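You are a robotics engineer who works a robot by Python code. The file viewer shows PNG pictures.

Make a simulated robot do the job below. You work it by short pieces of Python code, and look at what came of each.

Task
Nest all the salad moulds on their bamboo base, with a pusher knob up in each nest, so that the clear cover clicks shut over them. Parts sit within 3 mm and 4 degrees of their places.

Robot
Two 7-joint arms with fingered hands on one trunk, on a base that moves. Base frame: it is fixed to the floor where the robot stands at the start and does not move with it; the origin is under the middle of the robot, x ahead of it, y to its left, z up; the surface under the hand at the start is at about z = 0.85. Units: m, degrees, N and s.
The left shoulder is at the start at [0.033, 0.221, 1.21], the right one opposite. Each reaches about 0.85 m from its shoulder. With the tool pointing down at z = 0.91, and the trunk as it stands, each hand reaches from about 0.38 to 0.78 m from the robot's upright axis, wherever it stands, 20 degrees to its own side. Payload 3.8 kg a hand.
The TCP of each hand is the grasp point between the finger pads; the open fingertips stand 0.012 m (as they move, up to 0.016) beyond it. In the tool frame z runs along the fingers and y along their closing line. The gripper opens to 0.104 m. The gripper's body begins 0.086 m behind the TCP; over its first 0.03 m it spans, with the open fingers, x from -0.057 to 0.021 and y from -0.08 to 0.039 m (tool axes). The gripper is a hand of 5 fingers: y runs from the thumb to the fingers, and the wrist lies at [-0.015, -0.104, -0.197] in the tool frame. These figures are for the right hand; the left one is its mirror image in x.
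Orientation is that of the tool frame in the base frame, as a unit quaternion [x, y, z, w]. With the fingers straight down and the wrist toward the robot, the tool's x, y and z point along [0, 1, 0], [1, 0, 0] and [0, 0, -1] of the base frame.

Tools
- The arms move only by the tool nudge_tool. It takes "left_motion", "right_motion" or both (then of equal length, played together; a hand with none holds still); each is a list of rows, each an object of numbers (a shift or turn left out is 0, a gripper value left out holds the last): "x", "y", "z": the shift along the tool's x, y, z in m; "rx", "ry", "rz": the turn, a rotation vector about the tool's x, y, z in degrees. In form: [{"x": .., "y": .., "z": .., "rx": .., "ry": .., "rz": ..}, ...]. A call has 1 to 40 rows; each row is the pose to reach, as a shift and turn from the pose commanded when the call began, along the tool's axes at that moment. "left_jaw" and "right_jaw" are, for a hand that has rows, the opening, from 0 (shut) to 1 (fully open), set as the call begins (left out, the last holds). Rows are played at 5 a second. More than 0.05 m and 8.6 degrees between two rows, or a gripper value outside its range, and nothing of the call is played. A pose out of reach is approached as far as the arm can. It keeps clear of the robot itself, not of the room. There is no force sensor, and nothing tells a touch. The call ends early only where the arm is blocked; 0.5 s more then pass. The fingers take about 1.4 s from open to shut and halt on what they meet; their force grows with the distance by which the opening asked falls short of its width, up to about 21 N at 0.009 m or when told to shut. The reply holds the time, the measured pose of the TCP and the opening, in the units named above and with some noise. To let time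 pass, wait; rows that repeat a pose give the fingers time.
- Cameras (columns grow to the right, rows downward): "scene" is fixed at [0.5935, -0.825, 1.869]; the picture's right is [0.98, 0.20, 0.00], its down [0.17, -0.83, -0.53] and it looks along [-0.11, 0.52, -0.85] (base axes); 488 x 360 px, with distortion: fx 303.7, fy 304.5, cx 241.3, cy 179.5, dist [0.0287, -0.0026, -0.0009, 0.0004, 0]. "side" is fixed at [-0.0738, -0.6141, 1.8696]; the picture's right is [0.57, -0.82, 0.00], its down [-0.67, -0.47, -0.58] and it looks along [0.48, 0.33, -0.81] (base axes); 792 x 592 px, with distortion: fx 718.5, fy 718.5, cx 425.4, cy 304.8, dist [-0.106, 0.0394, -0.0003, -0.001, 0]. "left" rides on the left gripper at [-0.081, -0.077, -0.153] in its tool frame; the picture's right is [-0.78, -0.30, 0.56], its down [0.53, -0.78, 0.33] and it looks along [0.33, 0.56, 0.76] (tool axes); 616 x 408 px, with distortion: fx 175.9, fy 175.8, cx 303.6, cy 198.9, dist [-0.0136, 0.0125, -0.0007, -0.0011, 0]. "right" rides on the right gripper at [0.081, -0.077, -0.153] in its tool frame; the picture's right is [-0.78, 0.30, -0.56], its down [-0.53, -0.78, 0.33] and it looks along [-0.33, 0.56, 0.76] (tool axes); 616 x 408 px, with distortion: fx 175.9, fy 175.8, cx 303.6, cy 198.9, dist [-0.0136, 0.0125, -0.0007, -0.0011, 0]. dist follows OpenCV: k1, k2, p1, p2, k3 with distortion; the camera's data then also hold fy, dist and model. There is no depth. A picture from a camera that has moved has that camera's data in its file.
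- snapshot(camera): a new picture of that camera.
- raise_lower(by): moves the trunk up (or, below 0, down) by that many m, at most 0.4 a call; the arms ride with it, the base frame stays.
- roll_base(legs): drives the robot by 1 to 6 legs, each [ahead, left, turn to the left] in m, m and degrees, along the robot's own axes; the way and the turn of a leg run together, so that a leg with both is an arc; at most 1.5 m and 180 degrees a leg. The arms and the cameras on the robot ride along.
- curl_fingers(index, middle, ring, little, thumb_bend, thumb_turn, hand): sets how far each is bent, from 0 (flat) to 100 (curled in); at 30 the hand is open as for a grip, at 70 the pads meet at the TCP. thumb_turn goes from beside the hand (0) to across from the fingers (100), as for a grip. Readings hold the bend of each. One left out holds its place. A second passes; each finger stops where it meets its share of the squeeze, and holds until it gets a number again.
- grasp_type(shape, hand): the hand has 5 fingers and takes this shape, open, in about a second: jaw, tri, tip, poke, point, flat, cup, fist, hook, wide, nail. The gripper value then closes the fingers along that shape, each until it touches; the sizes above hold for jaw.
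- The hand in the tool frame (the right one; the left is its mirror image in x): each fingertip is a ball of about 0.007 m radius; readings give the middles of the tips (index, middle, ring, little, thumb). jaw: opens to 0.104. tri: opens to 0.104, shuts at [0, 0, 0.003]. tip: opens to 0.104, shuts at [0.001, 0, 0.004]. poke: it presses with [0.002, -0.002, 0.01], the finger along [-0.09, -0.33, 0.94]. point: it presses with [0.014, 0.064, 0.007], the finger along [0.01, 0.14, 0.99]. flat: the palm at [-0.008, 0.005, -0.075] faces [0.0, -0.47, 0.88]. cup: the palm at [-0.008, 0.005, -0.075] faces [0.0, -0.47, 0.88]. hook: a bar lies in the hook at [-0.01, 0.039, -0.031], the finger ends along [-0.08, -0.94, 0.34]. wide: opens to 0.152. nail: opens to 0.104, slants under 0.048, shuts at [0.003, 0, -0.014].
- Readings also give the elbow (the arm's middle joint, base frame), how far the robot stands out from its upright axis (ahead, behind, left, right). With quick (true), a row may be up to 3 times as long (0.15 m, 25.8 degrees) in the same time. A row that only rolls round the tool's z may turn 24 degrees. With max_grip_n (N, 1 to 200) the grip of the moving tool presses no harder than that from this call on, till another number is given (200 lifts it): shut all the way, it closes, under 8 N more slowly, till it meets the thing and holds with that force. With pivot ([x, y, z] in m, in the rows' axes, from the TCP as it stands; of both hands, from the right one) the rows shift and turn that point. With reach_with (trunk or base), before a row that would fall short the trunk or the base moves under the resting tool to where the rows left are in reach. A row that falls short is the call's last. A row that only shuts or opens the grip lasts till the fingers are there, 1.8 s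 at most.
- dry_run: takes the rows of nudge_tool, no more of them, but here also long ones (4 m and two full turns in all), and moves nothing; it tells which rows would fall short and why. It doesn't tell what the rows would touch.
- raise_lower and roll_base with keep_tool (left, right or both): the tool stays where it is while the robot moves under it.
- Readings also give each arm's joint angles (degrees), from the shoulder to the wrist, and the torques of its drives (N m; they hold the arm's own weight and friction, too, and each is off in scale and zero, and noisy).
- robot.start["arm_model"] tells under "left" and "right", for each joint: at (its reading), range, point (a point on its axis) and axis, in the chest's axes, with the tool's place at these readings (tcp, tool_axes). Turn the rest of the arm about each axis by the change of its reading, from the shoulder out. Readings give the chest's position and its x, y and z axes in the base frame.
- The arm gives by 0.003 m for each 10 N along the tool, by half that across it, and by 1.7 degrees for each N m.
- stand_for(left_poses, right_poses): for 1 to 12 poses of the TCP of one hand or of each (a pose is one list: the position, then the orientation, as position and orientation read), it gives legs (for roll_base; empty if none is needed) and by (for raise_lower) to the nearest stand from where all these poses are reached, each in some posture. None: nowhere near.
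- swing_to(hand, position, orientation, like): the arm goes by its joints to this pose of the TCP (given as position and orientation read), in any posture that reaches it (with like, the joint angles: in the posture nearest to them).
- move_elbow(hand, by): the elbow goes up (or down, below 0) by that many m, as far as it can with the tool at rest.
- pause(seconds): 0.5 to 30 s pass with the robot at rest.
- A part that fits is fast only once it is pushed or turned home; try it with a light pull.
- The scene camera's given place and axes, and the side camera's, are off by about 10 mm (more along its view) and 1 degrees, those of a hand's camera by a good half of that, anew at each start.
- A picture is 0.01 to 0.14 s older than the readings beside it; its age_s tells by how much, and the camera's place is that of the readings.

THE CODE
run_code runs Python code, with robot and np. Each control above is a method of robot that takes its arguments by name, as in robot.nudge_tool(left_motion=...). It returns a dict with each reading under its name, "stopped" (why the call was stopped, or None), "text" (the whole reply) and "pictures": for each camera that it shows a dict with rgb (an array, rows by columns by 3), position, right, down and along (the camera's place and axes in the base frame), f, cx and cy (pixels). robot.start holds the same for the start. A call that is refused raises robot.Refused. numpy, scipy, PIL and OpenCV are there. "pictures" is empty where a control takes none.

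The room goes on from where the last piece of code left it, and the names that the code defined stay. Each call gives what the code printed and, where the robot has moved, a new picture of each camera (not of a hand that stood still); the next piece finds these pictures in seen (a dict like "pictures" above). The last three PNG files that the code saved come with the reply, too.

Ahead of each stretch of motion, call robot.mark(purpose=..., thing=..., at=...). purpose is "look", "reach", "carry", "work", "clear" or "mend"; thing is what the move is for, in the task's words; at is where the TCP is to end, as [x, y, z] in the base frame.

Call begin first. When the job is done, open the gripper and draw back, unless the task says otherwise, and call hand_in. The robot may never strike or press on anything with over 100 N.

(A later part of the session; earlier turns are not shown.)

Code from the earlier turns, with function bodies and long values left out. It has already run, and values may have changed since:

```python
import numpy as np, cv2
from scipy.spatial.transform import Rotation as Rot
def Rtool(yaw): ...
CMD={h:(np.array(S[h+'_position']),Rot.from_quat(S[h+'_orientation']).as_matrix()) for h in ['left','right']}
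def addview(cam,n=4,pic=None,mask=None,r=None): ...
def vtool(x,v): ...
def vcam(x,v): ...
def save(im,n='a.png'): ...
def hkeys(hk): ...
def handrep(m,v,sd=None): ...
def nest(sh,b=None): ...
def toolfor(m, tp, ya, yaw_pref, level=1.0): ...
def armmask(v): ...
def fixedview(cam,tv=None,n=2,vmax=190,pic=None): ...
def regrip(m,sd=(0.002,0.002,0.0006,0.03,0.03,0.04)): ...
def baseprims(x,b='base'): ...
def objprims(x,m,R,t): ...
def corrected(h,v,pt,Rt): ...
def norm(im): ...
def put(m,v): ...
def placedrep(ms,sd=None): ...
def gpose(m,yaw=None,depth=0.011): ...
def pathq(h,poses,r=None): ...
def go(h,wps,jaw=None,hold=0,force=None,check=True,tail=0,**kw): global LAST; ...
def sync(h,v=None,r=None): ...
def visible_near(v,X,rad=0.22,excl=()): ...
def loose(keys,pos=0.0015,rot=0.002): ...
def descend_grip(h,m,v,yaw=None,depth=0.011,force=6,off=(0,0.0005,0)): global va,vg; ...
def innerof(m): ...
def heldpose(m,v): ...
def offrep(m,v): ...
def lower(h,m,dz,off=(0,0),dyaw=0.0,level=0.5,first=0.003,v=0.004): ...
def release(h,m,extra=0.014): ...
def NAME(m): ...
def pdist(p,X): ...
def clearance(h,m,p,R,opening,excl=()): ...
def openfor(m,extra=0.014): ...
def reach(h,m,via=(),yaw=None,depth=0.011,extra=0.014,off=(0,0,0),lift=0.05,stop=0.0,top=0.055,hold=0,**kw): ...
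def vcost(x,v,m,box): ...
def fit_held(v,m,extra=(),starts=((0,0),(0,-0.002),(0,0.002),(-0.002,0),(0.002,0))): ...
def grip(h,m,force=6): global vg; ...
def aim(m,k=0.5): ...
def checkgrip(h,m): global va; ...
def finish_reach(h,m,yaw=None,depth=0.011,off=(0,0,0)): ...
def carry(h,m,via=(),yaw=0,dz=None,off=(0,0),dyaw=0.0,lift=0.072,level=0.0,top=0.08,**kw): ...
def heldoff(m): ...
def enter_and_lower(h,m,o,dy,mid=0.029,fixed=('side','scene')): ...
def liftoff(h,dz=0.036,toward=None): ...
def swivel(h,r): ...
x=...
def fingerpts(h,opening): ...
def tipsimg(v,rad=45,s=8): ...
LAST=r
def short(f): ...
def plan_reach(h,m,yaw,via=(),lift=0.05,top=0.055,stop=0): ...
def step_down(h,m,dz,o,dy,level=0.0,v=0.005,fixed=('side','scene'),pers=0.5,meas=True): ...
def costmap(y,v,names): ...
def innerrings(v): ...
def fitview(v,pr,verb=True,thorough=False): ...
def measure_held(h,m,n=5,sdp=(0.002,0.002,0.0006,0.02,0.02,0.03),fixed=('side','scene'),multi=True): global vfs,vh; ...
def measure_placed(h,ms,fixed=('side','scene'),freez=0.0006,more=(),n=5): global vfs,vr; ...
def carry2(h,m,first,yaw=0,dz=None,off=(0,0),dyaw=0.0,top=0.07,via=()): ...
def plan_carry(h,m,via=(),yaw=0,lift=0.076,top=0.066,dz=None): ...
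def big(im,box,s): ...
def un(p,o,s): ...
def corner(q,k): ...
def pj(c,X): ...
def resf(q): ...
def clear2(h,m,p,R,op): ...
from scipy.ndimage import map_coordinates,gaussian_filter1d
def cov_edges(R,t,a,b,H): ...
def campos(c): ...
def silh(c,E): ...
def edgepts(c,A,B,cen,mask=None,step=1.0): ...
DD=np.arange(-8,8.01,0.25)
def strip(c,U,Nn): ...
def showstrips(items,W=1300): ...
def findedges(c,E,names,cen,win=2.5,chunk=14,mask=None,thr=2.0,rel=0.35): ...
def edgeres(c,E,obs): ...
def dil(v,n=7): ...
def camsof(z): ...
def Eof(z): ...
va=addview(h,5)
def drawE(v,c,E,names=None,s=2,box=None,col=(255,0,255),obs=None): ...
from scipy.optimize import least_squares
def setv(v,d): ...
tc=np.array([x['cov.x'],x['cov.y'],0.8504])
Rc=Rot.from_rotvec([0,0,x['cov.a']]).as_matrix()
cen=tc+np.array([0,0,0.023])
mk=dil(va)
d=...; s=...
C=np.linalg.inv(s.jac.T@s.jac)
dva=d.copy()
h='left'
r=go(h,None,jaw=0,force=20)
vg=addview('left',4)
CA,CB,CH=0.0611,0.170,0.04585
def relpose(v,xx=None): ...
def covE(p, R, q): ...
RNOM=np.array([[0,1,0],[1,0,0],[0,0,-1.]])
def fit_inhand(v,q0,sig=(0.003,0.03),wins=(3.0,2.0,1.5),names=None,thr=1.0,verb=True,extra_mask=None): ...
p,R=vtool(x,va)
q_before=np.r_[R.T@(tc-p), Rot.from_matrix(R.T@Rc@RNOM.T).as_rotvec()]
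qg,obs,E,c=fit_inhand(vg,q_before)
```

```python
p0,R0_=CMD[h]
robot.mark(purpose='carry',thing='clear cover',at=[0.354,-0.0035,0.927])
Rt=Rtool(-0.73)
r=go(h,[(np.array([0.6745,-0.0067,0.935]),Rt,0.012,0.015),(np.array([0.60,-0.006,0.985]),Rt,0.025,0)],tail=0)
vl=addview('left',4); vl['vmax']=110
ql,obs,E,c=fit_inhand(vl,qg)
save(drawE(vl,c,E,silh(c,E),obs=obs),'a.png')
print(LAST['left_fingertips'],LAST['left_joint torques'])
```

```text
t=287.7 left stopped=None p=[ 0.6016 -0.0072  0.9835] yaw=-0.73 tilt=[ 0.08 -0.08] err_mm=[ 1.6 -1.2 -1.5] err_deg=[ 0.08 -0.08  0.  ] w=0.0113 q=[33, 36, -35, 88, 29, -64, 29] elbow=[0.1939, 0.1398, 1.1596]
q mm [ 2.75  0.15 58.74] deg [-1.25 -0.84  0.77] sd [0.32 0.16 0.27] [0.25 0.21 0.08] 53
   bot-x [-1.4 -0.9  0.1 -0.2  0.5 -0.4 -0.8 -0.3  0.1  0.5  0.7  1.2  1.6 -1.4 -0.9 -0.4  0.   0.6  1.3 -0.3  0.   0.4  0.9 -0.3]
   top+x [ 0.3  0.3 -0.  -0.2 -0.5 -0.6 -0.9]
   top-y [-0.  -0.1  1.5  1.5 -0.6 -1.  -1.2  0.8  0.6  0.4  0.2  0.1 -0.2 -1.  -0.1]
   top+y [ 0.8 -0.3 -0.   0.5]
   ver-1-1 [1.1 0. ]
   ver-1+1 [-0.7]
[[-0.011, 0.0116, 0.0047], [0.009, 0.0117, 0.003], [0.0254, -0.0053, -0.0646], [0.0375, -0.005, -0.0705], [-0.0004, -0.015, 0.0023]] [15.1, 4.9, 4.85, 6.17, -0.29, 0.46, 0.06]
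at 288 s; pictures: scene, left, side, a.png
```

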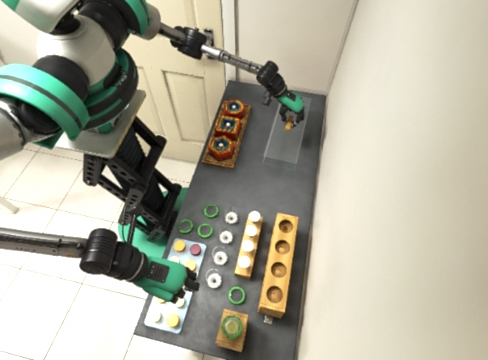

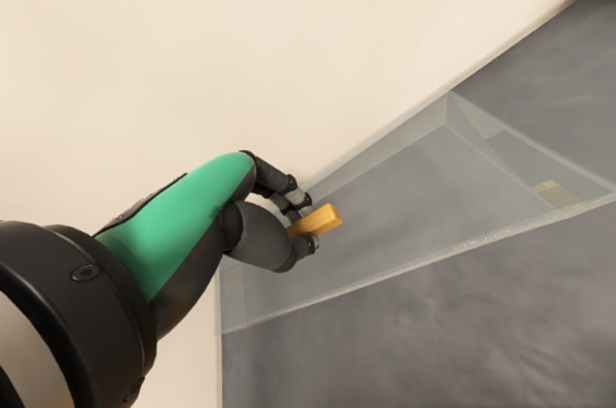

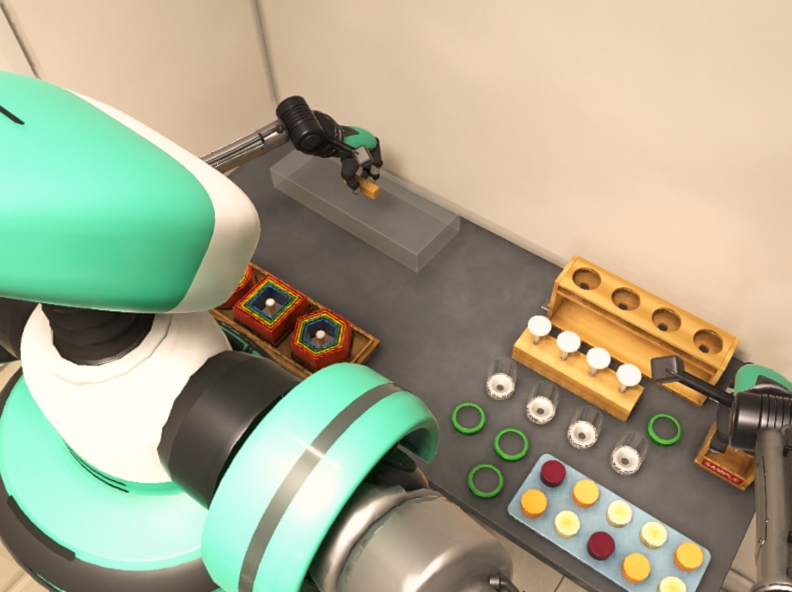

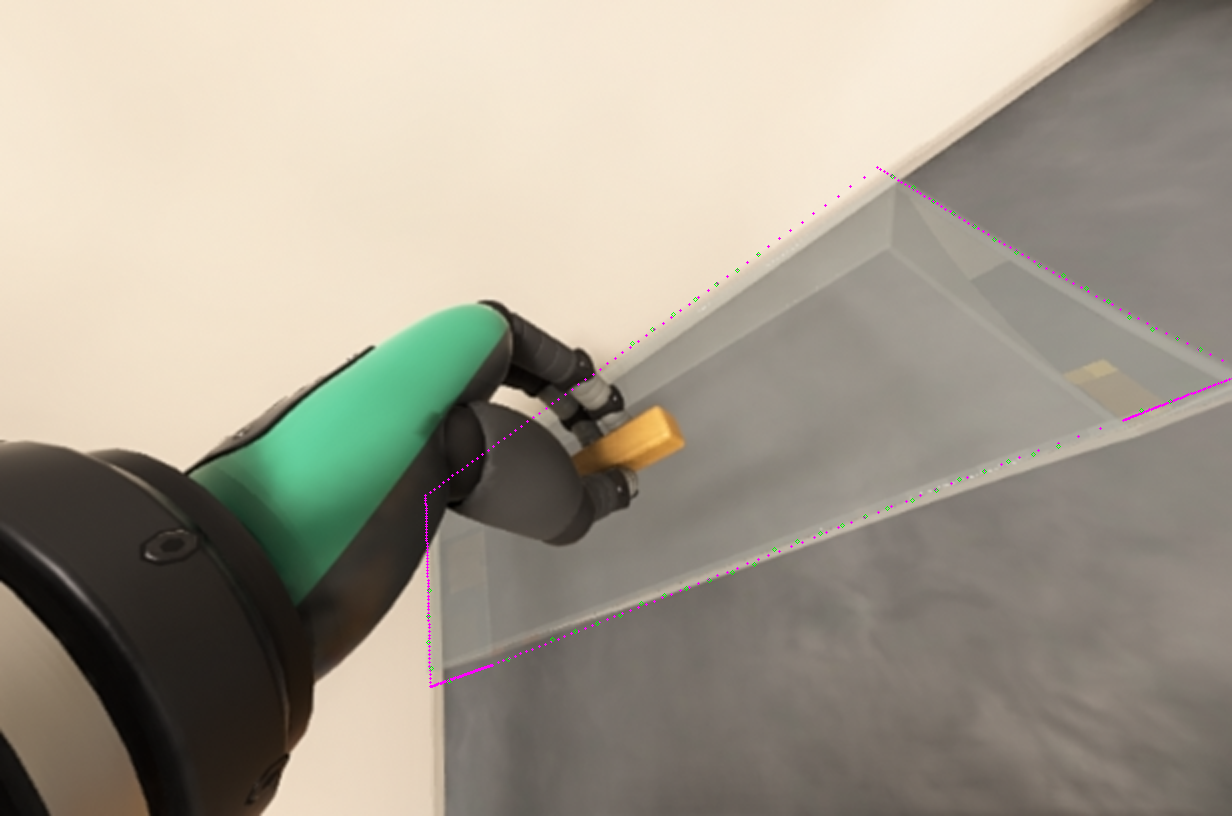

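```python
p,R=vtool(x,vl); c=vcam(x,vl)
def corner(E,sx,sy,top): 
    return E['ver%+d%+d'%(sx,sy)][1 if top else 0]
man=[((1,-1,1),(448.3,90.5)),((-1,-1,0),(566.3,218.5)),((-1,1,0),(219,336)),((1,-1,0),(444,123))]
def f(q):
    E,_,_=covE(p,R,q)
    return np.r_[np.concatenate([pj(c,corner(E,*k)[None])[0]-np.array(u) for k,u in man[:3]])/1.0,(q-qg)[:3]/0.002,(q-qg)[3:]/0.05]
q1=least_squares(f,qg,x_scale=1e-3).x; print(np.round(q1[:3]*1000,2),np.round(np.degrees(q1[3:]),2))
ql,obs,E,c=fit_inhand(vl,q1,wins=(2.5,2.0,1.5))
save(drawE(vl,c,E,silh(c,E),obs=obs),'a.png')
save(drawE(vl,c,{},None),'b.png')
```

```text
[ 0.51 -0.65 47.37] [3.96 6.71 2.2 ]
q mm [-0.14 -0.63 49.87] deg [1.23 5.91 2.31] sd [0.37 0.07 0.25] [0.31 0.19 0.04] 52
   bot-x [ 0.2  0.1  0.1  0.1  0.1  0.1  0.1  0.   0.   0.   0.  -0.  -0.  -0.  -0.  -0.1 -0.1 -0.1 -0.1 -0.1  0.1  0.4  0.7  1.1 -0.1 -0.1 -0.1  1. ]
   top+x [-0.4  0.6  0.   0.8 -1.3 -0.6  0.9 -0.3  0.5  1.3]
   top-y [-0.  -0.3  1.7  1.4  1.2 -0.5  0.8  0.5 -0. ]
   top+y [-0.]
   ver-1-1 [-0.4 -0.4 -0.4]
   ver-1+1 [0.2]
at 288 s; pictures: a.png, b.png
```

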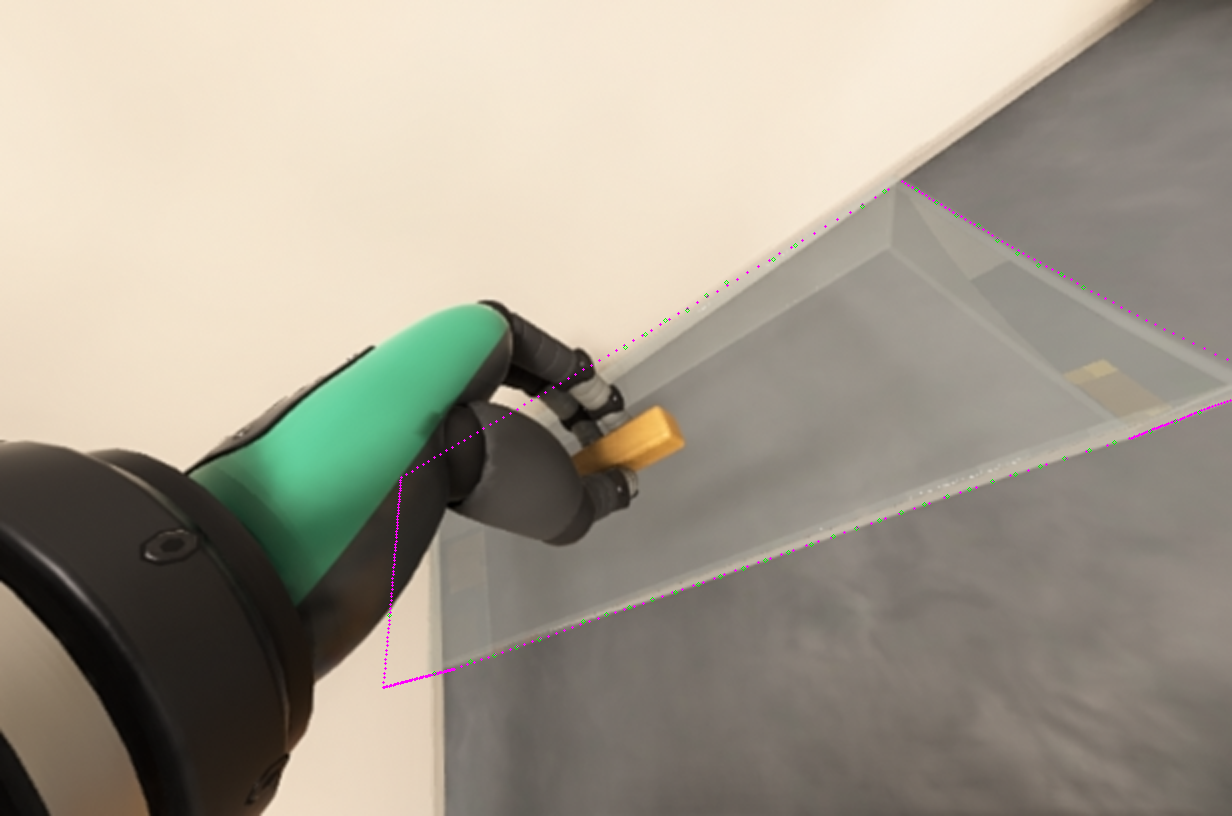

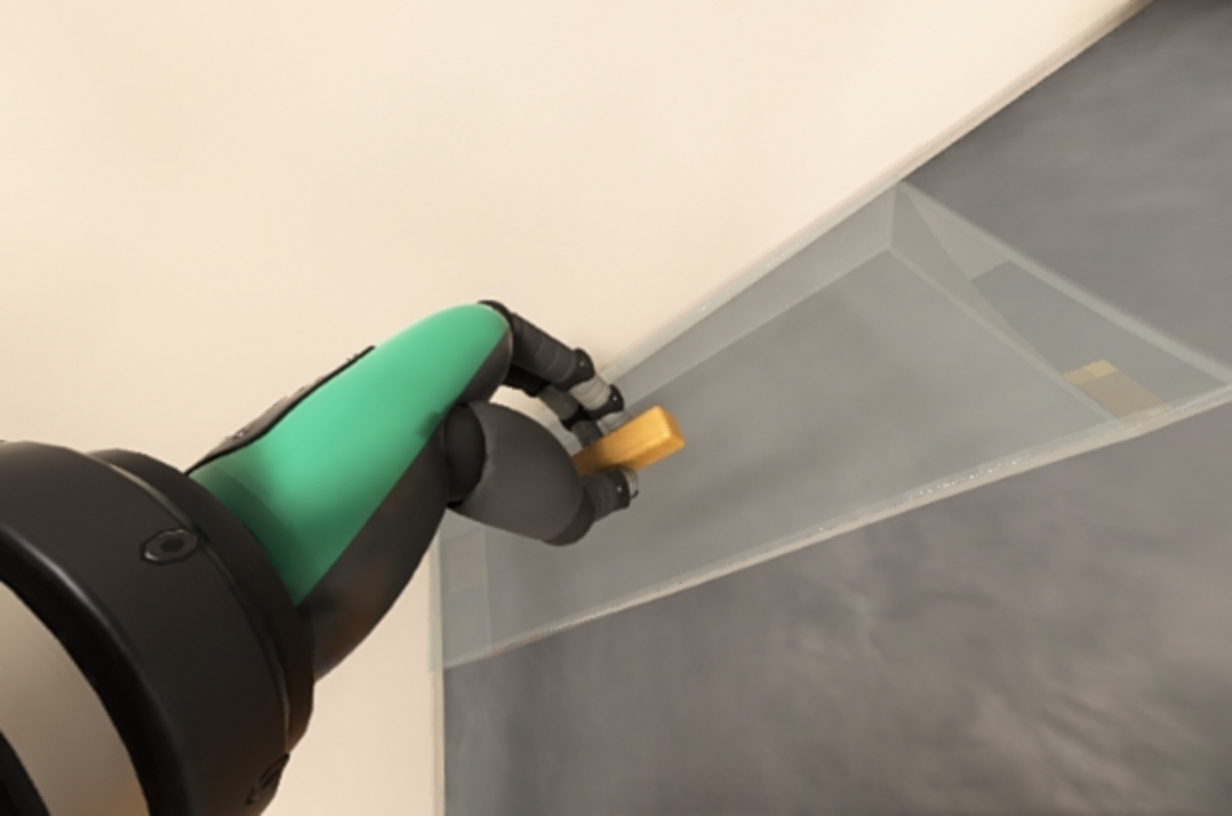

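```python
man=[((1,-1,1),(448.8,90.0)),((-1,-1,0),(566.3,218.5)),((-1,1,1),(213.5,336))]
q1=least_squares(f,qg,x_scale=1e-3).x; print(np.round(q1[:3]*1000,2),np.round(np.degrees(q1[3:]),2))
ql,obs,E,c=fit_inhand(vl,q1,wins=(2.5,2.0,1.5))
save(drawE(vl,c,E,None,obs=obs),'a.png')
def enh(v,box,s,lo=None,hi=None):
    im=v['pic']['rgb'].astype(np.float32); x0,y0,x1,y1=box
    o=cv2.resize(im[y0:y1,x0:x1],None,fx=s,fy=s,interpolation=cv2.INTER_CUBIC)
    lo=np.percentile(o,1) if lo is None else lo; hi=np.percentile(o,99) if hi is None else hi
    return np.clip((o-lo)/(hi-lo)*255,0,255).astype(np.uint8)
save(enh(vl,(420,70,616,240),6,90,200),'b.png')
save(enh(vl,(195,240,300,350),8,90,240),'c.png')
```

```text
[ 0.07  0.15 62.18] [0.18 0.89 2.74]
q mm [ 0.05 -0.09 61.61] deg [0.7  0.44 2.59] sd [0.17 0.07 0.19] [0.15 0.11 0.03] 62
   bot-x [ 0.1  0.   0.1  0.   0.   0.1 -0.  -0.   0.  -0.  -0.  -0.  -0.  -0.1 -0.1 -0.  -0.1 -0.1 -0.1 -0.1 -0.   0.2  0.5  1.   1.4  0.  -0.1 -0.1]
   top+x [-0.3 -0.1 -0.1  0.   0.2  0.5  0.4  1.6  1.   0.7 -1.2]
   top-y [ 0.   0.1 -0.1 -0.   0.  -0.   0.   0.   0.  -0.  -0.   0.1 -0.  -0.4]
   top+y [ 0.4 -0.  -0.1 -0.2]
   ver-1-1 [-0.1  0.   0.1]
   ver-1+1 [0.2 0.1]
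at 288 s; pictures: a.png, b.png, c.png
```

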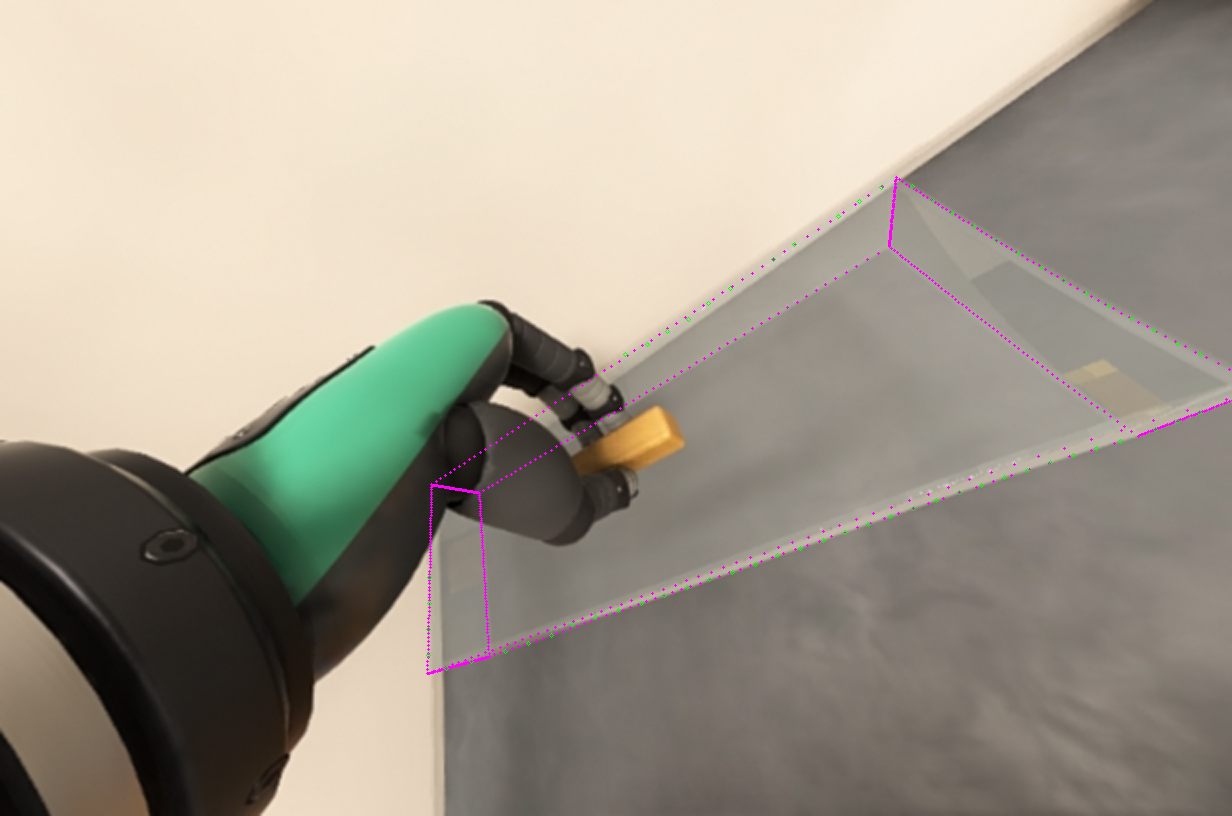

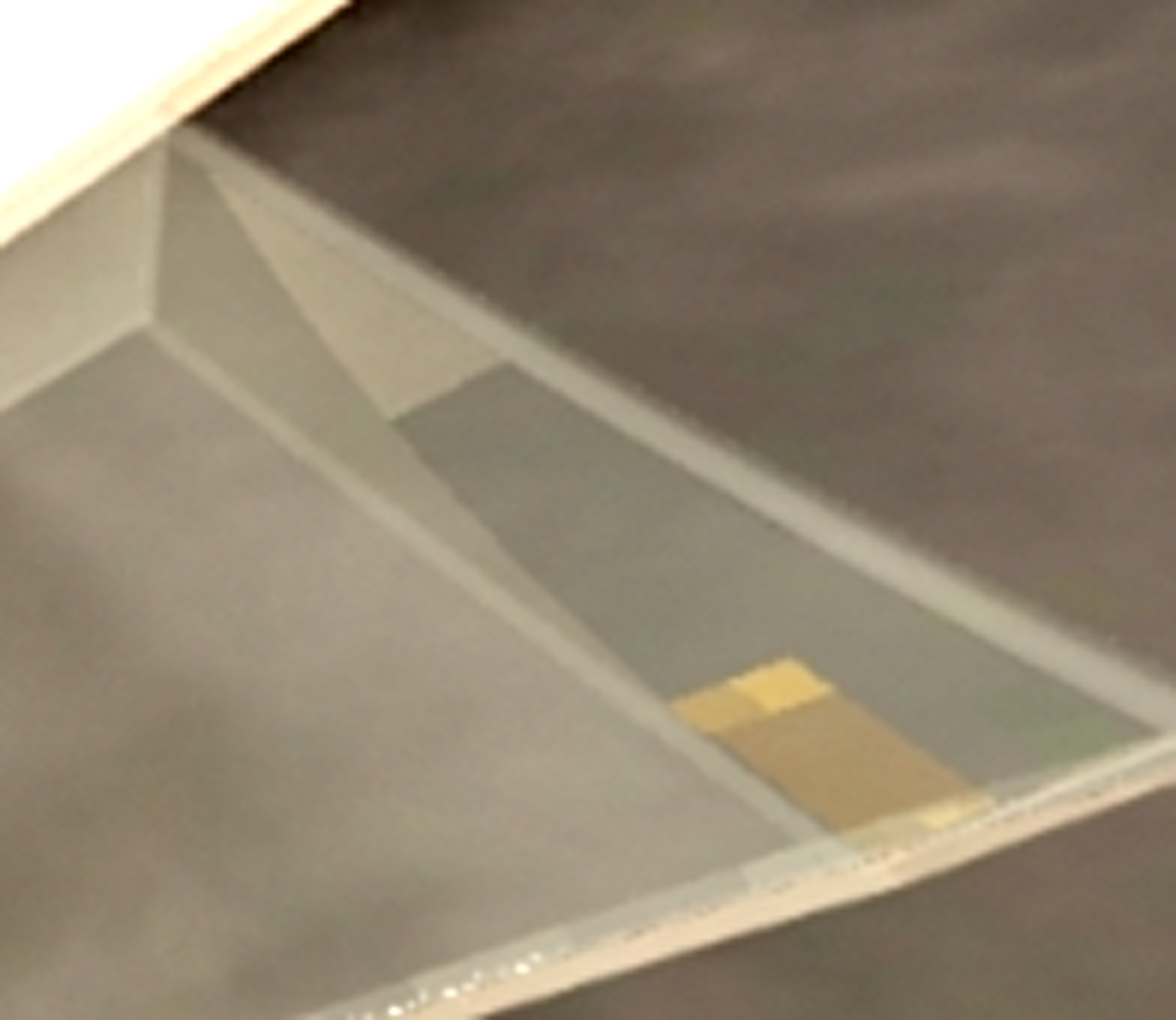

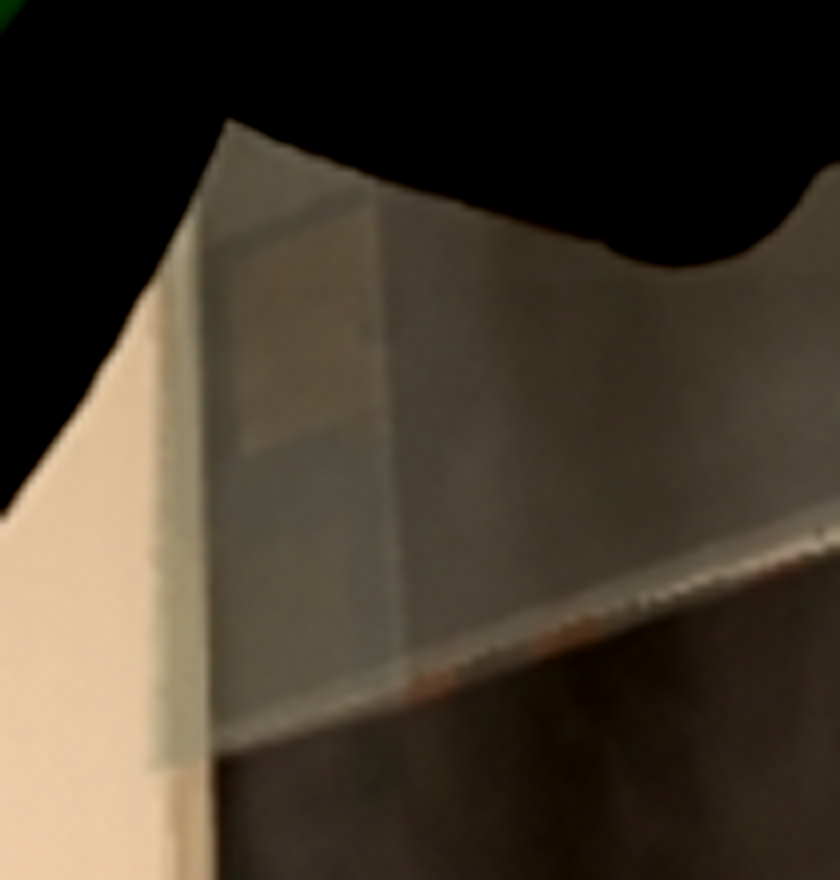

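```python
import inspect
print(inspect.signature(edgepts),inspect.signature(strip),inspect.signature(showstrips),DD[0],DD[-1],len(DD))
print(short(showstrips))
print(short(edgepts))
```

```text
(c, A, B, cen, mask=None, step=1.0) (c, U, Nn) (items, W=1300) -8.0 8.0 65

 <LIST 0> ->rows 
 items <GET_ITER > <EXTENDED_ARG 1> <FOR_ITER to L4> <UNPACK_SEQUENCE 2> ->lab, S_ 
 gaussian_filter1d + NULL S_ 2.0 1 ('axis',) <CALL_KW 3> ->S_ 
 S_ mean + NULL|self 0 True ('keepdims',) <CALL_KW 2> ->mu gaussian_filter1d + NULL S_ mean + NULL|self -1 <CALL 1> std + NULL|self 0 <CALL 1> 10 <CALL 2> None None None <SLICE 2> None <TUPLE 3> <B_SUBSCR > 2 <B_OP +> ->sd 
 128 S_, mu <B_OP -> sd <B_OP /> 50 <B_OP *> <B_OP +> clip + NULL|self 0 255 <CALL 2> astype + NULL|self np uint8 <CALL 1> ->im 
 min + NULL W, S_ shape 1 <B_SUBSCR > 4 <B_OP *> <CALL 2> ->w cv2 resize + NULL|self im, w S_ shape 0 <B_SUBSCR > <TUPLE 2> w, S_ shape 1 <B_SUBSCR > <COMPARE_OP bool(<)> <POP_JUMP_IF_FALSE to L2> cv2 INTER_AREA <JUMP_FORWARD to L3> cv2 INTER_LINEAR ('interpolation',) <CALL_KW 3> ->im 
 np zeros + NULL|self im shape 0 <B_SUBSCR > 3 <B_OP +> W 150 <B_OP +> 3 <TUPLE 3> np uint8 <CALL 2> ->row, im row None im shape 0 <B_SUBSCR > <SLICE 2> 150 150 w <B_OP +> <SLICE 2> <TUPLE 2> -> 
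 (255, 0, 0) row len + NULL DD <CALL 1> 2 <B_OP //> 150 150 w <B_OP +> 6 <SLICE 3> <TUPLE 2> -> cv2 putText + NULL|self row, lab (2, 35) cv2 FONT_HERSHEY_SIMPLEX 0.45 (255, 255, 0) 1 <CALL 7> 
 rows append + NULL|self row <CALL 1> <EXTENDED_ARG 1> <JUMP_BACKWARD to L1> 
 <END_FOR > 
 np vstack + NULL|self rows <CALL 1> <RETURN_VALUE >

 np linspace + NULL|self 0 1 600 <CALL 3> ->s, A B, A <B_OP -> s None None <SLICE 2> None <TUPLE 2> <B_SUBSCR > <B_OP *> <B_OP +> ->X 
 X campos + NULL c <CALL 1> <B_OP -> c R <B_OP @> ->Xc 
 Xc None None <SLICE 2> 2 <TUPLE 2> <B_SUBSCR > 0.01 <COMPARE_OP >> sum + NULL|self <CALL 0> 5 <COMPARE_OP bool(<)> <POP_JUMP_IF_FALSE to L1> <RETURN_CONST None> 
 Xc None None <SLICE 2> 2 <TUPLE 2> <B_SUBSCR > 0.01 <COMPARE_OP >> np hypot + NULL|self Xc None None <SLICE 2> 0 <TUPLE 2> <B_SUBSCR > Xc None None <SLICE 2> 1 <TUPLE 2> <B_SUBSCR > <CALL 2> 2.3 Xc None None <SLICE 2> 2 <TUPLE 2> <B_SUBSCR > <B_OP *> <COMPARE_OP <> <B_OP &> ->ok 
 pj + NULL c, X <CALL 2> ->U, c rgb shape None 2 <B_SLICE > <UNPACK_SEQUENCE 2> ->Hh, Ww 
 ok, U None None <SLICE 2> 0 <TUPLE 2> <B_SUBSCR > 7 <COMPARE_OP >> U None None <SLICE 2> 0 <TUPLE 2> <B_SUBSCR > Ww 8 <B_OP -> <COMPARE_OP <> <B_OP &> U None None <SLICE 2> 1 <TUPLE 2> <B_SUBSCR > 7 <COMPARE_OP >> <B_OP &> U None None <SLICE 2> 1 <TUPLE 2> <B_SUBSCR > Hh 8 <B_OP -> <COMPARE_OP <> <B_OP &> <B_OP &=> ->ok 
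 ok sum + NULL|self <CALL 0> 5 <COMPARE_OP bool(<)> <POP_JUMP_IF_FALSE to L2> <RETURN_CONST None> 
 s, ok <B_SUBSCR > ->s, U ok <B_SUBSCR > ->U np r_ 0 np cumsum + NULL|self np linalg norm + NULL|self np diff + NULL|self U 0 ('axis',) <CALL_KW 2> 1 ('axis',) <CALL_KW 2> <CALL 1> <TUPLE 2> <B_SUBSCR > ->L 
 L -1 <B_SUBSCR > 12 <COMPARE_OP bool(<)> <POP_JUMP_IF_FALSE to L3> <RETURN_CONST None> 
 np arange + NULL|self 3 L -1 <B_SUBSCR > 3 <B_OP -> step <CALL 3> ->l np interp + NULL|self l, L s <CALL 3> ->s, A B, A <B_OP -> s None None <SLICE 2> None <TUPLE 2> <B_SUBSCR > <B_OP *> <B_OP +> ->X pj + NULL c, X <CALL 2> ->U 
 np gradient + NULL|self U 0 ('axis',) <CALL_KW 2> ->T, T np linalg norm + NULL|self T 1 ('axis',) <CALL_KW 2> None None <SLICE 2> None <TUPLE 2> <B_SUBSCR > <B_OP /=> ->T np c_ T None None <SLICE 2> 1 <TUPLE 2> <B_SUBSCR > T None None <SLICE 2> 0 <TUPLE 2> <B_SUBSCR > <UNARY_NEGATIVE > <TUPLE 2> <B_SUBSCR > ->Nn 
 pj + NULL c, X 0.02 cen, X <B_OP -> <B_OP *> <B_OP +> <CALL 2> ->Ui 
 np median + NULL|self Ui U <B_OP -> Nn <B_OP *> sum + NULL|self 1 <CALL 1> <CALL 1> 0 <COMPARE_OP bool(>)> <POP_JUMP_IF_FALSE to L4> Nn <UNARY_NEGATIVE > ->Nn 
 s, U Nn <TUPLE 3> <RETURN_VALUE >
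at 288 s; pictures: none, as the robot has not moved
```

```python
AI,BI=0.0585,0.1674
def covE2(p,R,q,ai=None,bi=None,a=None,b=None,H=None):
    Rn=R@Rot.from_rotvec(q[3:]).as_matrix()@RNOM
    t=p+R@q[:3]
    E=cov_edges(Rn,t,a or CA,b or CB,H or CH)
    Ei=cov_edges(Rn,t,ai or AI,bi or BI,(H or CH)-0.002)
    for k in Ei: E['i'+k]=Ei[k]
    return E,Rn,t
def strips(v,q,names,**kw):
    p,R=vtool(x,v); c=vcam(x,v)
    E,Rn,t=covE2(p,R,q,**kw); items=[]
    for k in names:
        e=edgepts(c,E[k][0],E[k][1],t+Rn[:,2]*(0.0 if k.startswith('ibot') else 0.023))
        if e is None: continue
        items.append((k,strip(c,e[1],e[2])))
    return showstrips(items)
nm=['bot-x','top-x','top+x','top-y','top+y','ibot+x','ibot-y','ibot+y','iver+1-1','itop-y','itop+x']
save(strips(vl,ql,nm),'a.png')
save(strips(vg,qg,nm),'b.png')
```

```text
at 288 s; pictures: a.png, b.png
```

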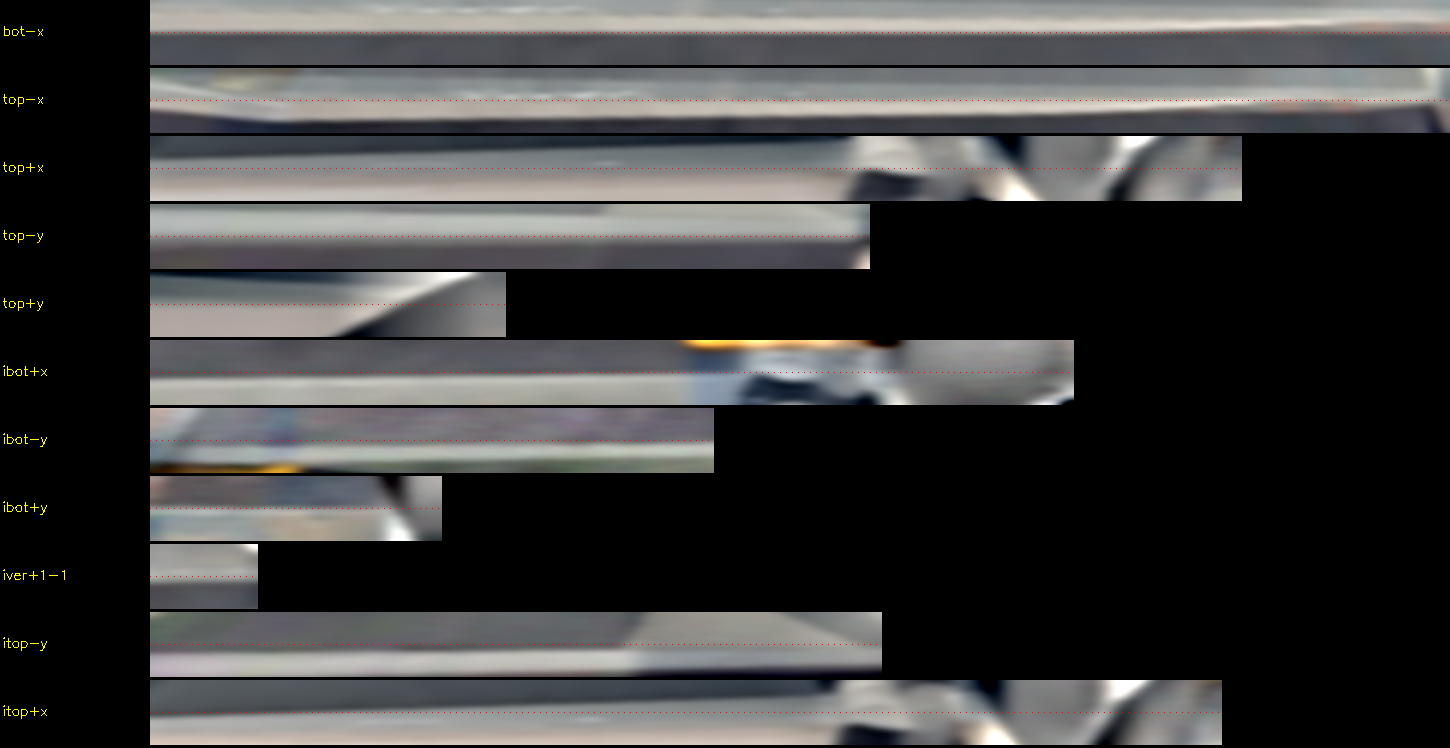

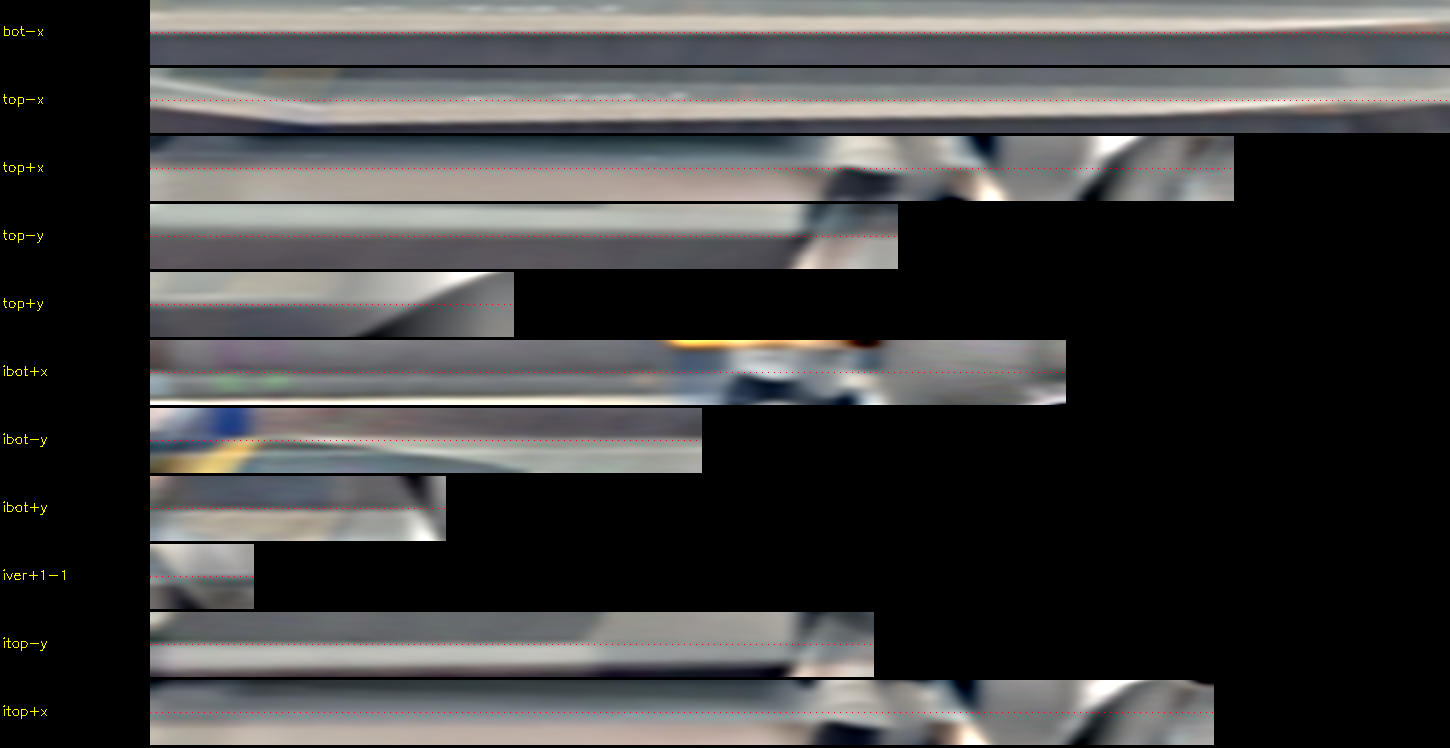

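```python
def findstrong(c,E,names,cen,win=2.0,chunk=14,mask=None,thr=1.5,sign=None,srange=None):
    out=[]
    for k in names:
        ce=cen(k) if callable(cen) else cen
        e=edgepts(c,E[k][0],E[k][1],ce)
        if e is None: continue
        s,U,Nn=e; S_=strip(c,U,Nn); n=max(1,len(s)//chunk)
        for idx in np.array_split(np.arange(len(s)),n):
            if mask is not None and mask[np.round(U[idx,1]).astype(int),np.round(U[idx,0]).astype(int)].any(): continue
            j=idx[len(idx)//2]
            if srange and k in srange and not (srange[k][0]<=s[j]<=srange[k][1]): continue
            pr=gaussian_filter1d(S_[:,idx].mean(1),1.6,axis=0); G=np.gradient(pr,0.25,axis=0)
            sg=(sign or {}).get(k)
            g=np.linalg.norm(G,axis=1) if sg is None else sg*G.mean(1)*1.732
            ii=[i for i in range(1,len(DD)-1) if abs(DD[i])<=win and g[i]>=g[i-1] and g[i]>g[i+1] and g[i]>thr]
            if not ii: continue
            i=max(ii,key=lambda i:g[i])
            d=DD[i]+0.125*(g[i-1]-g[i+1])/(g[i-1]-2*g[i]+g[i+1])
            out.append(dict(k=k,s=s[j],u=U[j]+d*Nn[j],n=Nn[j],d=d,g=g[i]))
    return out
def cenf(Rn,t): return lambda k: t+Rn[:,2]*(0.0 if k.startswith('ibot') else 0.023)
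NM=['bot-x','top+x','top-y','top+y','ibot+x','ibot-y','ibot+y','ver-1-1']
SG={'ibot+x':1,'ibot-y':1,'ibot+y':1}
for v,q in [(va,q_before),(vg,qg),(vl,ql)]:
    p,R=vtool(x,v); c=vcam(x,v); E,Rn,t=covE2(p,R,q)
    obs=findstrong(c,E,NM,cenf(Rn,t),win=2.2,mask=dil(v),sign=SG,srange={'bot-x':(0,0.62)})
    print(v['id'])
    for k in NM: print('  ',k,[ '%.2f:%.2f(%d)'%(o['s'],o['d'],o['g']) for o in obs if o['k']==k])
```

```text
v277_
   bot-x ['0.01:0.03(43)', '0.04:0.02(43)', '0.06:0.02(42)', '0.09:0.00(42)', '0.11:0.02(43)', '0.14:0.04(42)', '0.17:0.01(45)', '0.21:0.03(47)', '0.24:0.05(46)', '0.28:0.03(46)', '0.31:0.01(46)', '0.35:0.05(46)', '0.40:0.04(48)', '0.44:0.03(51)', '0.48:0.05(55)', '0.53:0.05(57)', '0.58:0.06(59)']
   top+x ['0.02:0.08(7)', '0.05:-0.00(8)', '0.09:-0.10(8)', '0.13:0.08(8)', '0.17:0.22(7)', '0.21:0.12(6)', '0.25:-0.03(6)', '0.29:-0.17(6)', '0.33:-0.04(5)', '0.38:0.25(3)', '0.43:1.12(4)']
   top-y ['0.06:-0.34(6)', '0.15:0.23(7)', '0.20:0.31(7)', '0.26:-2.00(12)', '0.32:-1.99(12)', '0.38:-1.89(13)', '0.45:-1.75(14)', '0.53:-1.64(15)', '0.61:-1.59(16)', '0.71:-1.45(18)', '0.81:-1.42(8)', '0.92:-0.04(11)']
   top+y ['0.09:-0.35(17)', '0.22:0.13(17)', '0.36:-0.02(17)', '0.51:0.17(17)']
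   ibot+x ['0.03:0.27(9)', '0.07:0.69(5)', '0.12:0.59(7)', '0.16:0.64(6)', '0.21:0.67(10)', '0.27:0.63(7)', '0.32:0.64(8)', '0.37:0.53(6)', '0.43:0.41(9)']
   ibot-y ['0.13:-0.92(5)', '0.21:-1.56(2)', '0.30:-0.80(6)', '0.40:-0.79(6)', '0.51:-0.78(6)', '0.62:-0.77(8)', '0.75:-0.72(8)', '0.89:-0.68(9)']
   ibot+y ['0.10:0.56(9)', '0.26:0.49(13)', '0.44:0.51(12)']
   ver-1-1 ['0.23:-0.07(38)', '0.50:-0.04(38)', '0.72:0.04(36)']
v278_
   bot-x ['0.01:-0.02(44)', '0.04:-0.01(44)', '0.06:-0.02(43)', '0.09:-0.03(43)', '0.11:-0.01(44)', '0.14:0.02(43)', '0.17:-0.01(46)', '0.20:-0.00(48)', '0.24:0.01(48)', '0.27:0.02(47)', '0.31:0.01(47)', '0.35:0.02(47)', '0.40:0.02(50)', '0.44:0.05(53)', '0.48:0.05(56)', '0.53:0.06(59)', '0.58:0.06(61)']
   top+x ['0.02:0.03(7)', '0.05:0.01(8)', '0.09:-0.01(8)', '0.13:-0.07(7)', '0.17:0.01(7)', '0.21:-0.04(7)', '0.25:0.14(6)', '0.29:-0.18(7)', '0.33:-0.04(5)', '0.38:0.27(4)', '0.43:0.58(4)']
   top-y ['0.15:-0.10(7)', '0.20:0.19(7)', '0.26:-1.99(13)', '0.32:-1.91(13)', '0.38:-1.86(13)', '0.45:-1.78(14)', '0.53:-1.58(15)', '0.61:-1.40(17)', '0.70:-1.23(19)', '0.80:-1.38(8)', '0.92:-0.01(11)']
   top+y ['0.09:-0.11(18)', '0.22:0.06(19)', '0.36:0.04(18)', '0.51:-0.06(18)']
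   ibot+x ['0.03:0.41(9)', '0.07:0.76(6)', '0.12:0.65(7)', '0.16:0.67(7)', '0.21:0.67(6)', '0.27:0.68(7)', '0.32:0.63(8)', '0.37:0.58(7)', '0.43:0.40(9)']
   ibot-y ['0.13:-0.82(5)', '0.21:-1.15(4)', '0.30:-0.89(6)', '0.40:-0.75(7)', '0.51:-0.69(7)', '0.62:-0.64(7)', '0.75:-0.63(8)', '0.90:-0.61(9)']
   ibot+y ['0.10:0.47(9)', '0.26:0.38(13)', '0.44:0.48(11)']
   ver-1-1 ['0.23:-0.09(39)', '0.52:-0.01(39)', '0.74:0.13(35)']
v279_
   bot-x ['0.01:-0.07(47)', '0.03:-0.04(48)', '0.06:-0.04(46)', '0.08:-0.04(47)', '0.10:-0.03(50)', '0.13:0.00(50)', '0.16:0.02(52)', '0.18:0.01(54)', '0.21:0.01(52)', '0.25:0.02(51)', '0.28:0.04(47)', '0.31:0.05(48)', '0.35:0.05(53)', '0.39:0.07(56)', '0.43:0.08(57)', '0.48:0.10(61)', '0.52:0.13(62)', '0.57:0.03(63)']
   top+x ['0.02:0.24(2)', '0.05:0.21(2)', '0.16:-0.24(6)', '0.24:-0.25(3)', '0.29:-1.89(9)', '0.33:-0.45(5)', '0.38:1.69(10)', '0.42:1.30(10)']
   top-y ['0.10:-0.01(12)', '0.14:-0.10(12)', '0.19:0.14(12)', '0.24:0.00(14)', '0.30:0.03(14)', '0.37:-0.04(14)', '0.44:-0.04(14)', '0.51:-0.05(15)', '0.60:-0.01(16)', '0.69:-0.00(16)', '0.80:0.00(17)', '0.91:0.11(19)']
   top+y ['0.08:-0.35(15)', '0.21:0.07(19)', '0.36:0.17(23)']
   ibot+x ['0.03:1.55(19)', '0.07:1.44(18)', '0.11:1.26(21)', '0.16:1.19(21)', '0.21:1.05(19)', '0.26:0.85(19)', '0.31:0.76(19)', '0.37:0.58(19)', '0.43:0.46(21)']
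   ibot-y ['0.04:1.63(3)', '0.11:1.54(6)', '0.19:1.56(6)', '0.26:1.39(5)', '0.35:1.43(6)', '0.44:1.10(5)', '0.54:1.08(4)', '0.65:1.03(6)', '0.77:0.97(7)', '0.90:0.80(7)']
   ibot+y ['0.10:-0.30(8)', '0.27:-0.13(9)']
   ver-1-1 ['0.24:0.04(39)', '0.53:-0.04(38)']
at 288 s; pictures: none, as the robot has not moved
```

```python
GEO=dict(a=0.0611,b=0.170,H=0.04585,ai=0.0590,bi=0.1674,Hw=0.0432)
def covE3(Rn,t,G):
    E=cov_edges(Rn,t,G['a'],G['b'],G['H'])
    Ei=cov_edges(Rn,t,G['ai'],G['bi'],G['Hw']); Ew=cov_edges(Rn,t,G['a'],G['b'],G['Hw'])
    for k in Ei: E['i'+k]=Ei[k]; E['w'+k]=Ew[k]
    return E
def covpose(p,R,q): return R@Rot.from_rotvec(q[3:]).as_matrix()@RNOM, p+R@q[:3]
NM=['bot-x','top+x','wtop-y','top+y','ibot+x','ibot-y','ibot+y','ver-1-1']
SR={'bot-x':(0,0.6),'top+x':(0,0.36),'wtop-y':(0.05,0.76),'ibot+x':(0.05,0.4),'ibot-y':(0.25,0.95)}
SG={'ibot+x':1,'ibot-y':1,'ibot+y':1,'wtop-y':-1}
SIG={'bot-x':0.25,'top+x':0.6,'wtop-y':0.3,'top+y':0.4,'ibot+x':0.3,'ibot-y':0.3,'ibot+y':0.3,'ver-1-1':0.3}
gk=['a','b','H','ai','bi','Hw']; g0=np.array([GEO[k] for k in gk]); gs=np.array([0.0003,0.0003,0.0007,0.002,0.002,0.002])
VS=[va,vg,vl]; Q=[q_before.copy(),qg.copy(),ql.copy()]
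Q[2][0]+=0.0012
g=g0.copy()
for win in (2.6,1.5,1.0):
    OB=[]
    G=dict(zip(gk,g))
    for v,q in zip(VS,Q):
        p,R=vtool(x,v); c=vcam(x,v); Rn,t=covpose(p,R,q)
        names=[k for k in NM if not (v is vl and k=='top+x')]
        OB.append(findstrong(c,covE3(Rn,t,G),names,cenf(Rn,t),win=win,mask=dil(v),sign=SG,srange=SR))
    def F(z,raw=False):
        G=dict(zip(gk,z[:6])); out=[]
        for i,(v,ob) in enumerate(zip(VS,OB)):
            p,R=vtool(x,v); c=vcam(x,v); Rn,t=covpose(p,R,z[6+6*i:12+6*i])
            r=edgeres(c,covE3(Rn,t,G),ob)
            out.append(r if raw else r/np.array([SIG[o['k']] for o in ob]))
        if raw: return out
        out.append((z[:6]-g0)/gs)
        out.append([(z[8]-0.0606)/0.0007,z[9]/0.002,z[10]/0.002,(z[14]-z[8])/0.0005,(z[15]-z[9])/0.002,(z[16]-z[10])/0.001])
        return np.concatenate(out)
    s=least_squares(F,np.r_[g,np.concatenate(Q)],loss='soft_l1',x_scale=1e-3); z=s.x; g=z[:6]; Q=[z[6+6*i:12+6*i] for i in range(3)]
sd=np.sqrt(np.diag(np.linalg.inv(s.jac.T@s.jac)))
print(dict(zip(gk,np.round(g*1000,2))),np.round(sd[:6]*1000,2))
for i in range(3):
    print(np.round(Q[i][:3]*1000,2),np.round(np.degrees(Q[i][3:]),2),'sd',np.round(sd[6+6*i:9+6*i]*1000,2),np.round(np.degrees(sd[9+6*i:12+6*i]),2))
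    r=F(z,True)[i]
    for k in NM: print('    ',k,np.round([ri for ri,o in zip(r,OB[i]) if o['k']==k],2))
```

```text
{'a': np.float64(61.24), 'b': np.float64(170.03), 'H': np.float64(45.39), 'ai': np.float64(59.12), 'bi': np.float64(167.25), 'Hw': np.float64(44.8)} [0.18 0.28 0.42 0.31 0.43 0.8 ]
[ 1.59  0.05 60.27] [-0.03 -0.04  0.14] sd [0.32 0.21 0.51] [0.09 0.1  0.04]
     bot-x [-0.02 -0.01 -0.    0.   -0.   -0.03  0.01 -0.01 -0.02  0.01  0.01 -0.02  0.    0.01  0.   -0.   -0.  ]
     top+x [-0.1  -0.08  0.1  -0.14 -0.2  -0.12  0.07  0.18  0.08]
     wtop-y [ 0.06  0.02 -0.01 -0.01 -0.03  0.02  0.03 -0.01 -0.03 -0.   -0.03]
     top+y [0.55 0.09 0.26 0.11]
     ibot+x [ 0.    0.04 -0.03 -0.05 -0.05 -0.03  0.07]
     ibot-y [-0.08 -0.05  0.04  0.03  0.03  0.02]
     ibot+y [-0.15 -0.06 -0.09 -0.09]
     ver-1-1 [ 0.    0.03 -0.  ]
[ 1.87  0.49 59.72] [-0.03 -0.04  0.23] sd [0.32 0.21 0.52] [0.11 0.11 0.04]
     bot-x [-0.02 -0.02  0.   -0.   -0.01 -0.02  0.01 -0.01 -0.   -0.   -0.    0.01  0.01 -0.01 -0.01 -0.01 -0.01]
     top+x [-0.09 -0.04 -0.05  0.06 -0.04  0.03 -0.13  0.15  0.03]
     wtop-y [ 0.04  0.01 -0.02 -0.03 -0.03  0.05  0.07 -0.   -0.1  -0.15]
     top+y [0.12 0.02 0.08 0.23]
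     ibot+x [-0.05  0.01  0.02 -0.05 -0.03  0.03  0.03]
     ibot-y [ 0.05 -0.02 -0.    0.01  0.01  0.06]
     ibot+y [-0.21 -0.08 -0.13]
     ver-1-1 [0.02 0.04 0.01]
[ 3.54  0.18 62.12] [ 0.14 -0.24  2.6 ] sd [0.4  0.21 0.57] [0.26 0.21 0.05]
     bot-x [ 0.09  0.1   0.07  0.06  0.05  0.03  0.03  0.04  0.04  0.02  0.01  0.01  0.    0.   -0.02 -0.05  0.06]
     top+x []
     wtop-y [-0.22  0.25  0.12]
     top+y [-0.25 -0.57 -0.52]
     ibot+x [-0.04 -0.03 -0.05 -0.    0.07  0.05  0.12]
     ibot-y []
     ibot+y [0.24 0.18 0.26]
     ver-1-1 [-0.43 -0.32 -0.07]
at 288 s; pictures: none, as the robot has not moved
```

```python
GEO=dict(zip(gk,g)); print(GEO)
def fit_inhand2(v,q0,wins=(2.6,1.5,1.0),names=None,sig=(0.003,0.03),verb=True,G=None,sr=None,mask=None):
    G=G or GEO; names=names or NM
    p,R=vtool(x,v); c=vcam(x,v); q=q0.copy(); mk=dil(v) if mask is None else mask
    for win in wins:
        Rn,t=covpose(p,R,q)
        ob=findstrong(c,covE3(Rn,t,G),names,cenf(Rn,t),win=win,mask=mk,sign=SG,srange=sr or SR)
        sg=np.array([SIG[o['k']] for o in ob])
        f=lambda q: np.r_[edgeres(c,covE3(*covpose(p,R,q),G),ob)/sg,(q-q0)[:3]/sig[0],(q-q0)[3:]/sig[1]]
        s=least_squares(f,q,loss='cauchy',x_scale=1e-3); q=s.x
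    E=covE3(*covpose(p,R,q),G); r=edgeres(c,E,ob)
    sd=np.sqrt(np.diag(np.linalg.inv(s.jac.T@s.jac)))
    if verb:
        print('q mm',np.round(q[:3]*1000,2),'deg',np.round(np.degrees(q[3:]),2),'sd',np.round(sd[:3]*1000,2),np.round(np.degrees(sd[3:]),2),len(ob))
        for k in names: print('  ',k,np.round([ri for ri,o in zip(r,ob) if o['k']==k],2))
    return q,ob,E,c
q1=ql.copy(); q1[0]-=0.0012
ql2,ob,E,c=fit_inhand2(vl,q1,names=[k for k in NM if k!='top+x'])
ql2,ob,E,c=fit_inhand2(vl,ql2,wins=(1.2,1.0))
```

```text
{'a': np.float64(0.06124195539763534), 'b': np.float64(0.1700328929493892), 'H': np.float64(0.04538681826306158), 'ai': np.float64(0.059116659235846206), 'bi': np.float64(0.16725291267288395), 'Hw': np.float64(0.04479757248781149)}
q mm [ 0.25 -0.05 60.88] deg [0.67 0.06 2.57] sd [0.27 0.09 0.19] [0.22 0.17 0.05] 50
   bot-x [ 0.01 -0.02  0.    0.    0.01 -0.02 -0.03 -0.    0.    0.   -0.   -0.01 -0.   -0.01 -0.01 -0.02 -0.04  0.07]
   wtop-y [ 0.07  0.16 -0.08  0.05  0.02  0.09  0.09  0.09  0.06  0.04]
   top+y [-0.05 -0.47 -0.53]
   ibot+x [-0.12 -0.02 -0.03  0.03  0.14  0.16  0.25]
   ibot-y [-0.66 -0.68 -0.41 -0.47 -0.4  -0.37 -0.21]
   ibot+y [ 0.08 -0.06 -0.08]
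   ver-1-1 [0.04 0.12]
q mm [-0.24 -0.06 61.15] deg [0.48 0.33 2.55] sd [0.31 0.09 0.21] [0.23 0.18 0.05] 57
   bot-x [-0.02 -0.05 -0.02 -0.02 -0.   -0.04 -0.04 -0.01 -0.01 -0.   -0.   -0.01 -0.    0.   -0.   -0.   -0.02  0.09]
   top+x [0.24 0.26 0.56 0.6  0.68 0.66 0.59]
   wtop-y [-0.02  0.08 -0.13  0.03  0.02  0.12  0.13  0.16  0.15  0.16]
   top+y [-0.11 -0.48 -0.5 ]
   ibot+x [-0.43 -0.3  -0.27 -0.18 -0.03  0.02  0.16]
   ibot-y [-0.73 -0.73 -0.44 -0.48 -0.39 -0.34 -0.18]
   ibot+y [ 0.07 -0.03 -0.01]
   ver-1-1 [0.05 0.24]
at 288 s; pictures: none, as the robot has not moved
```

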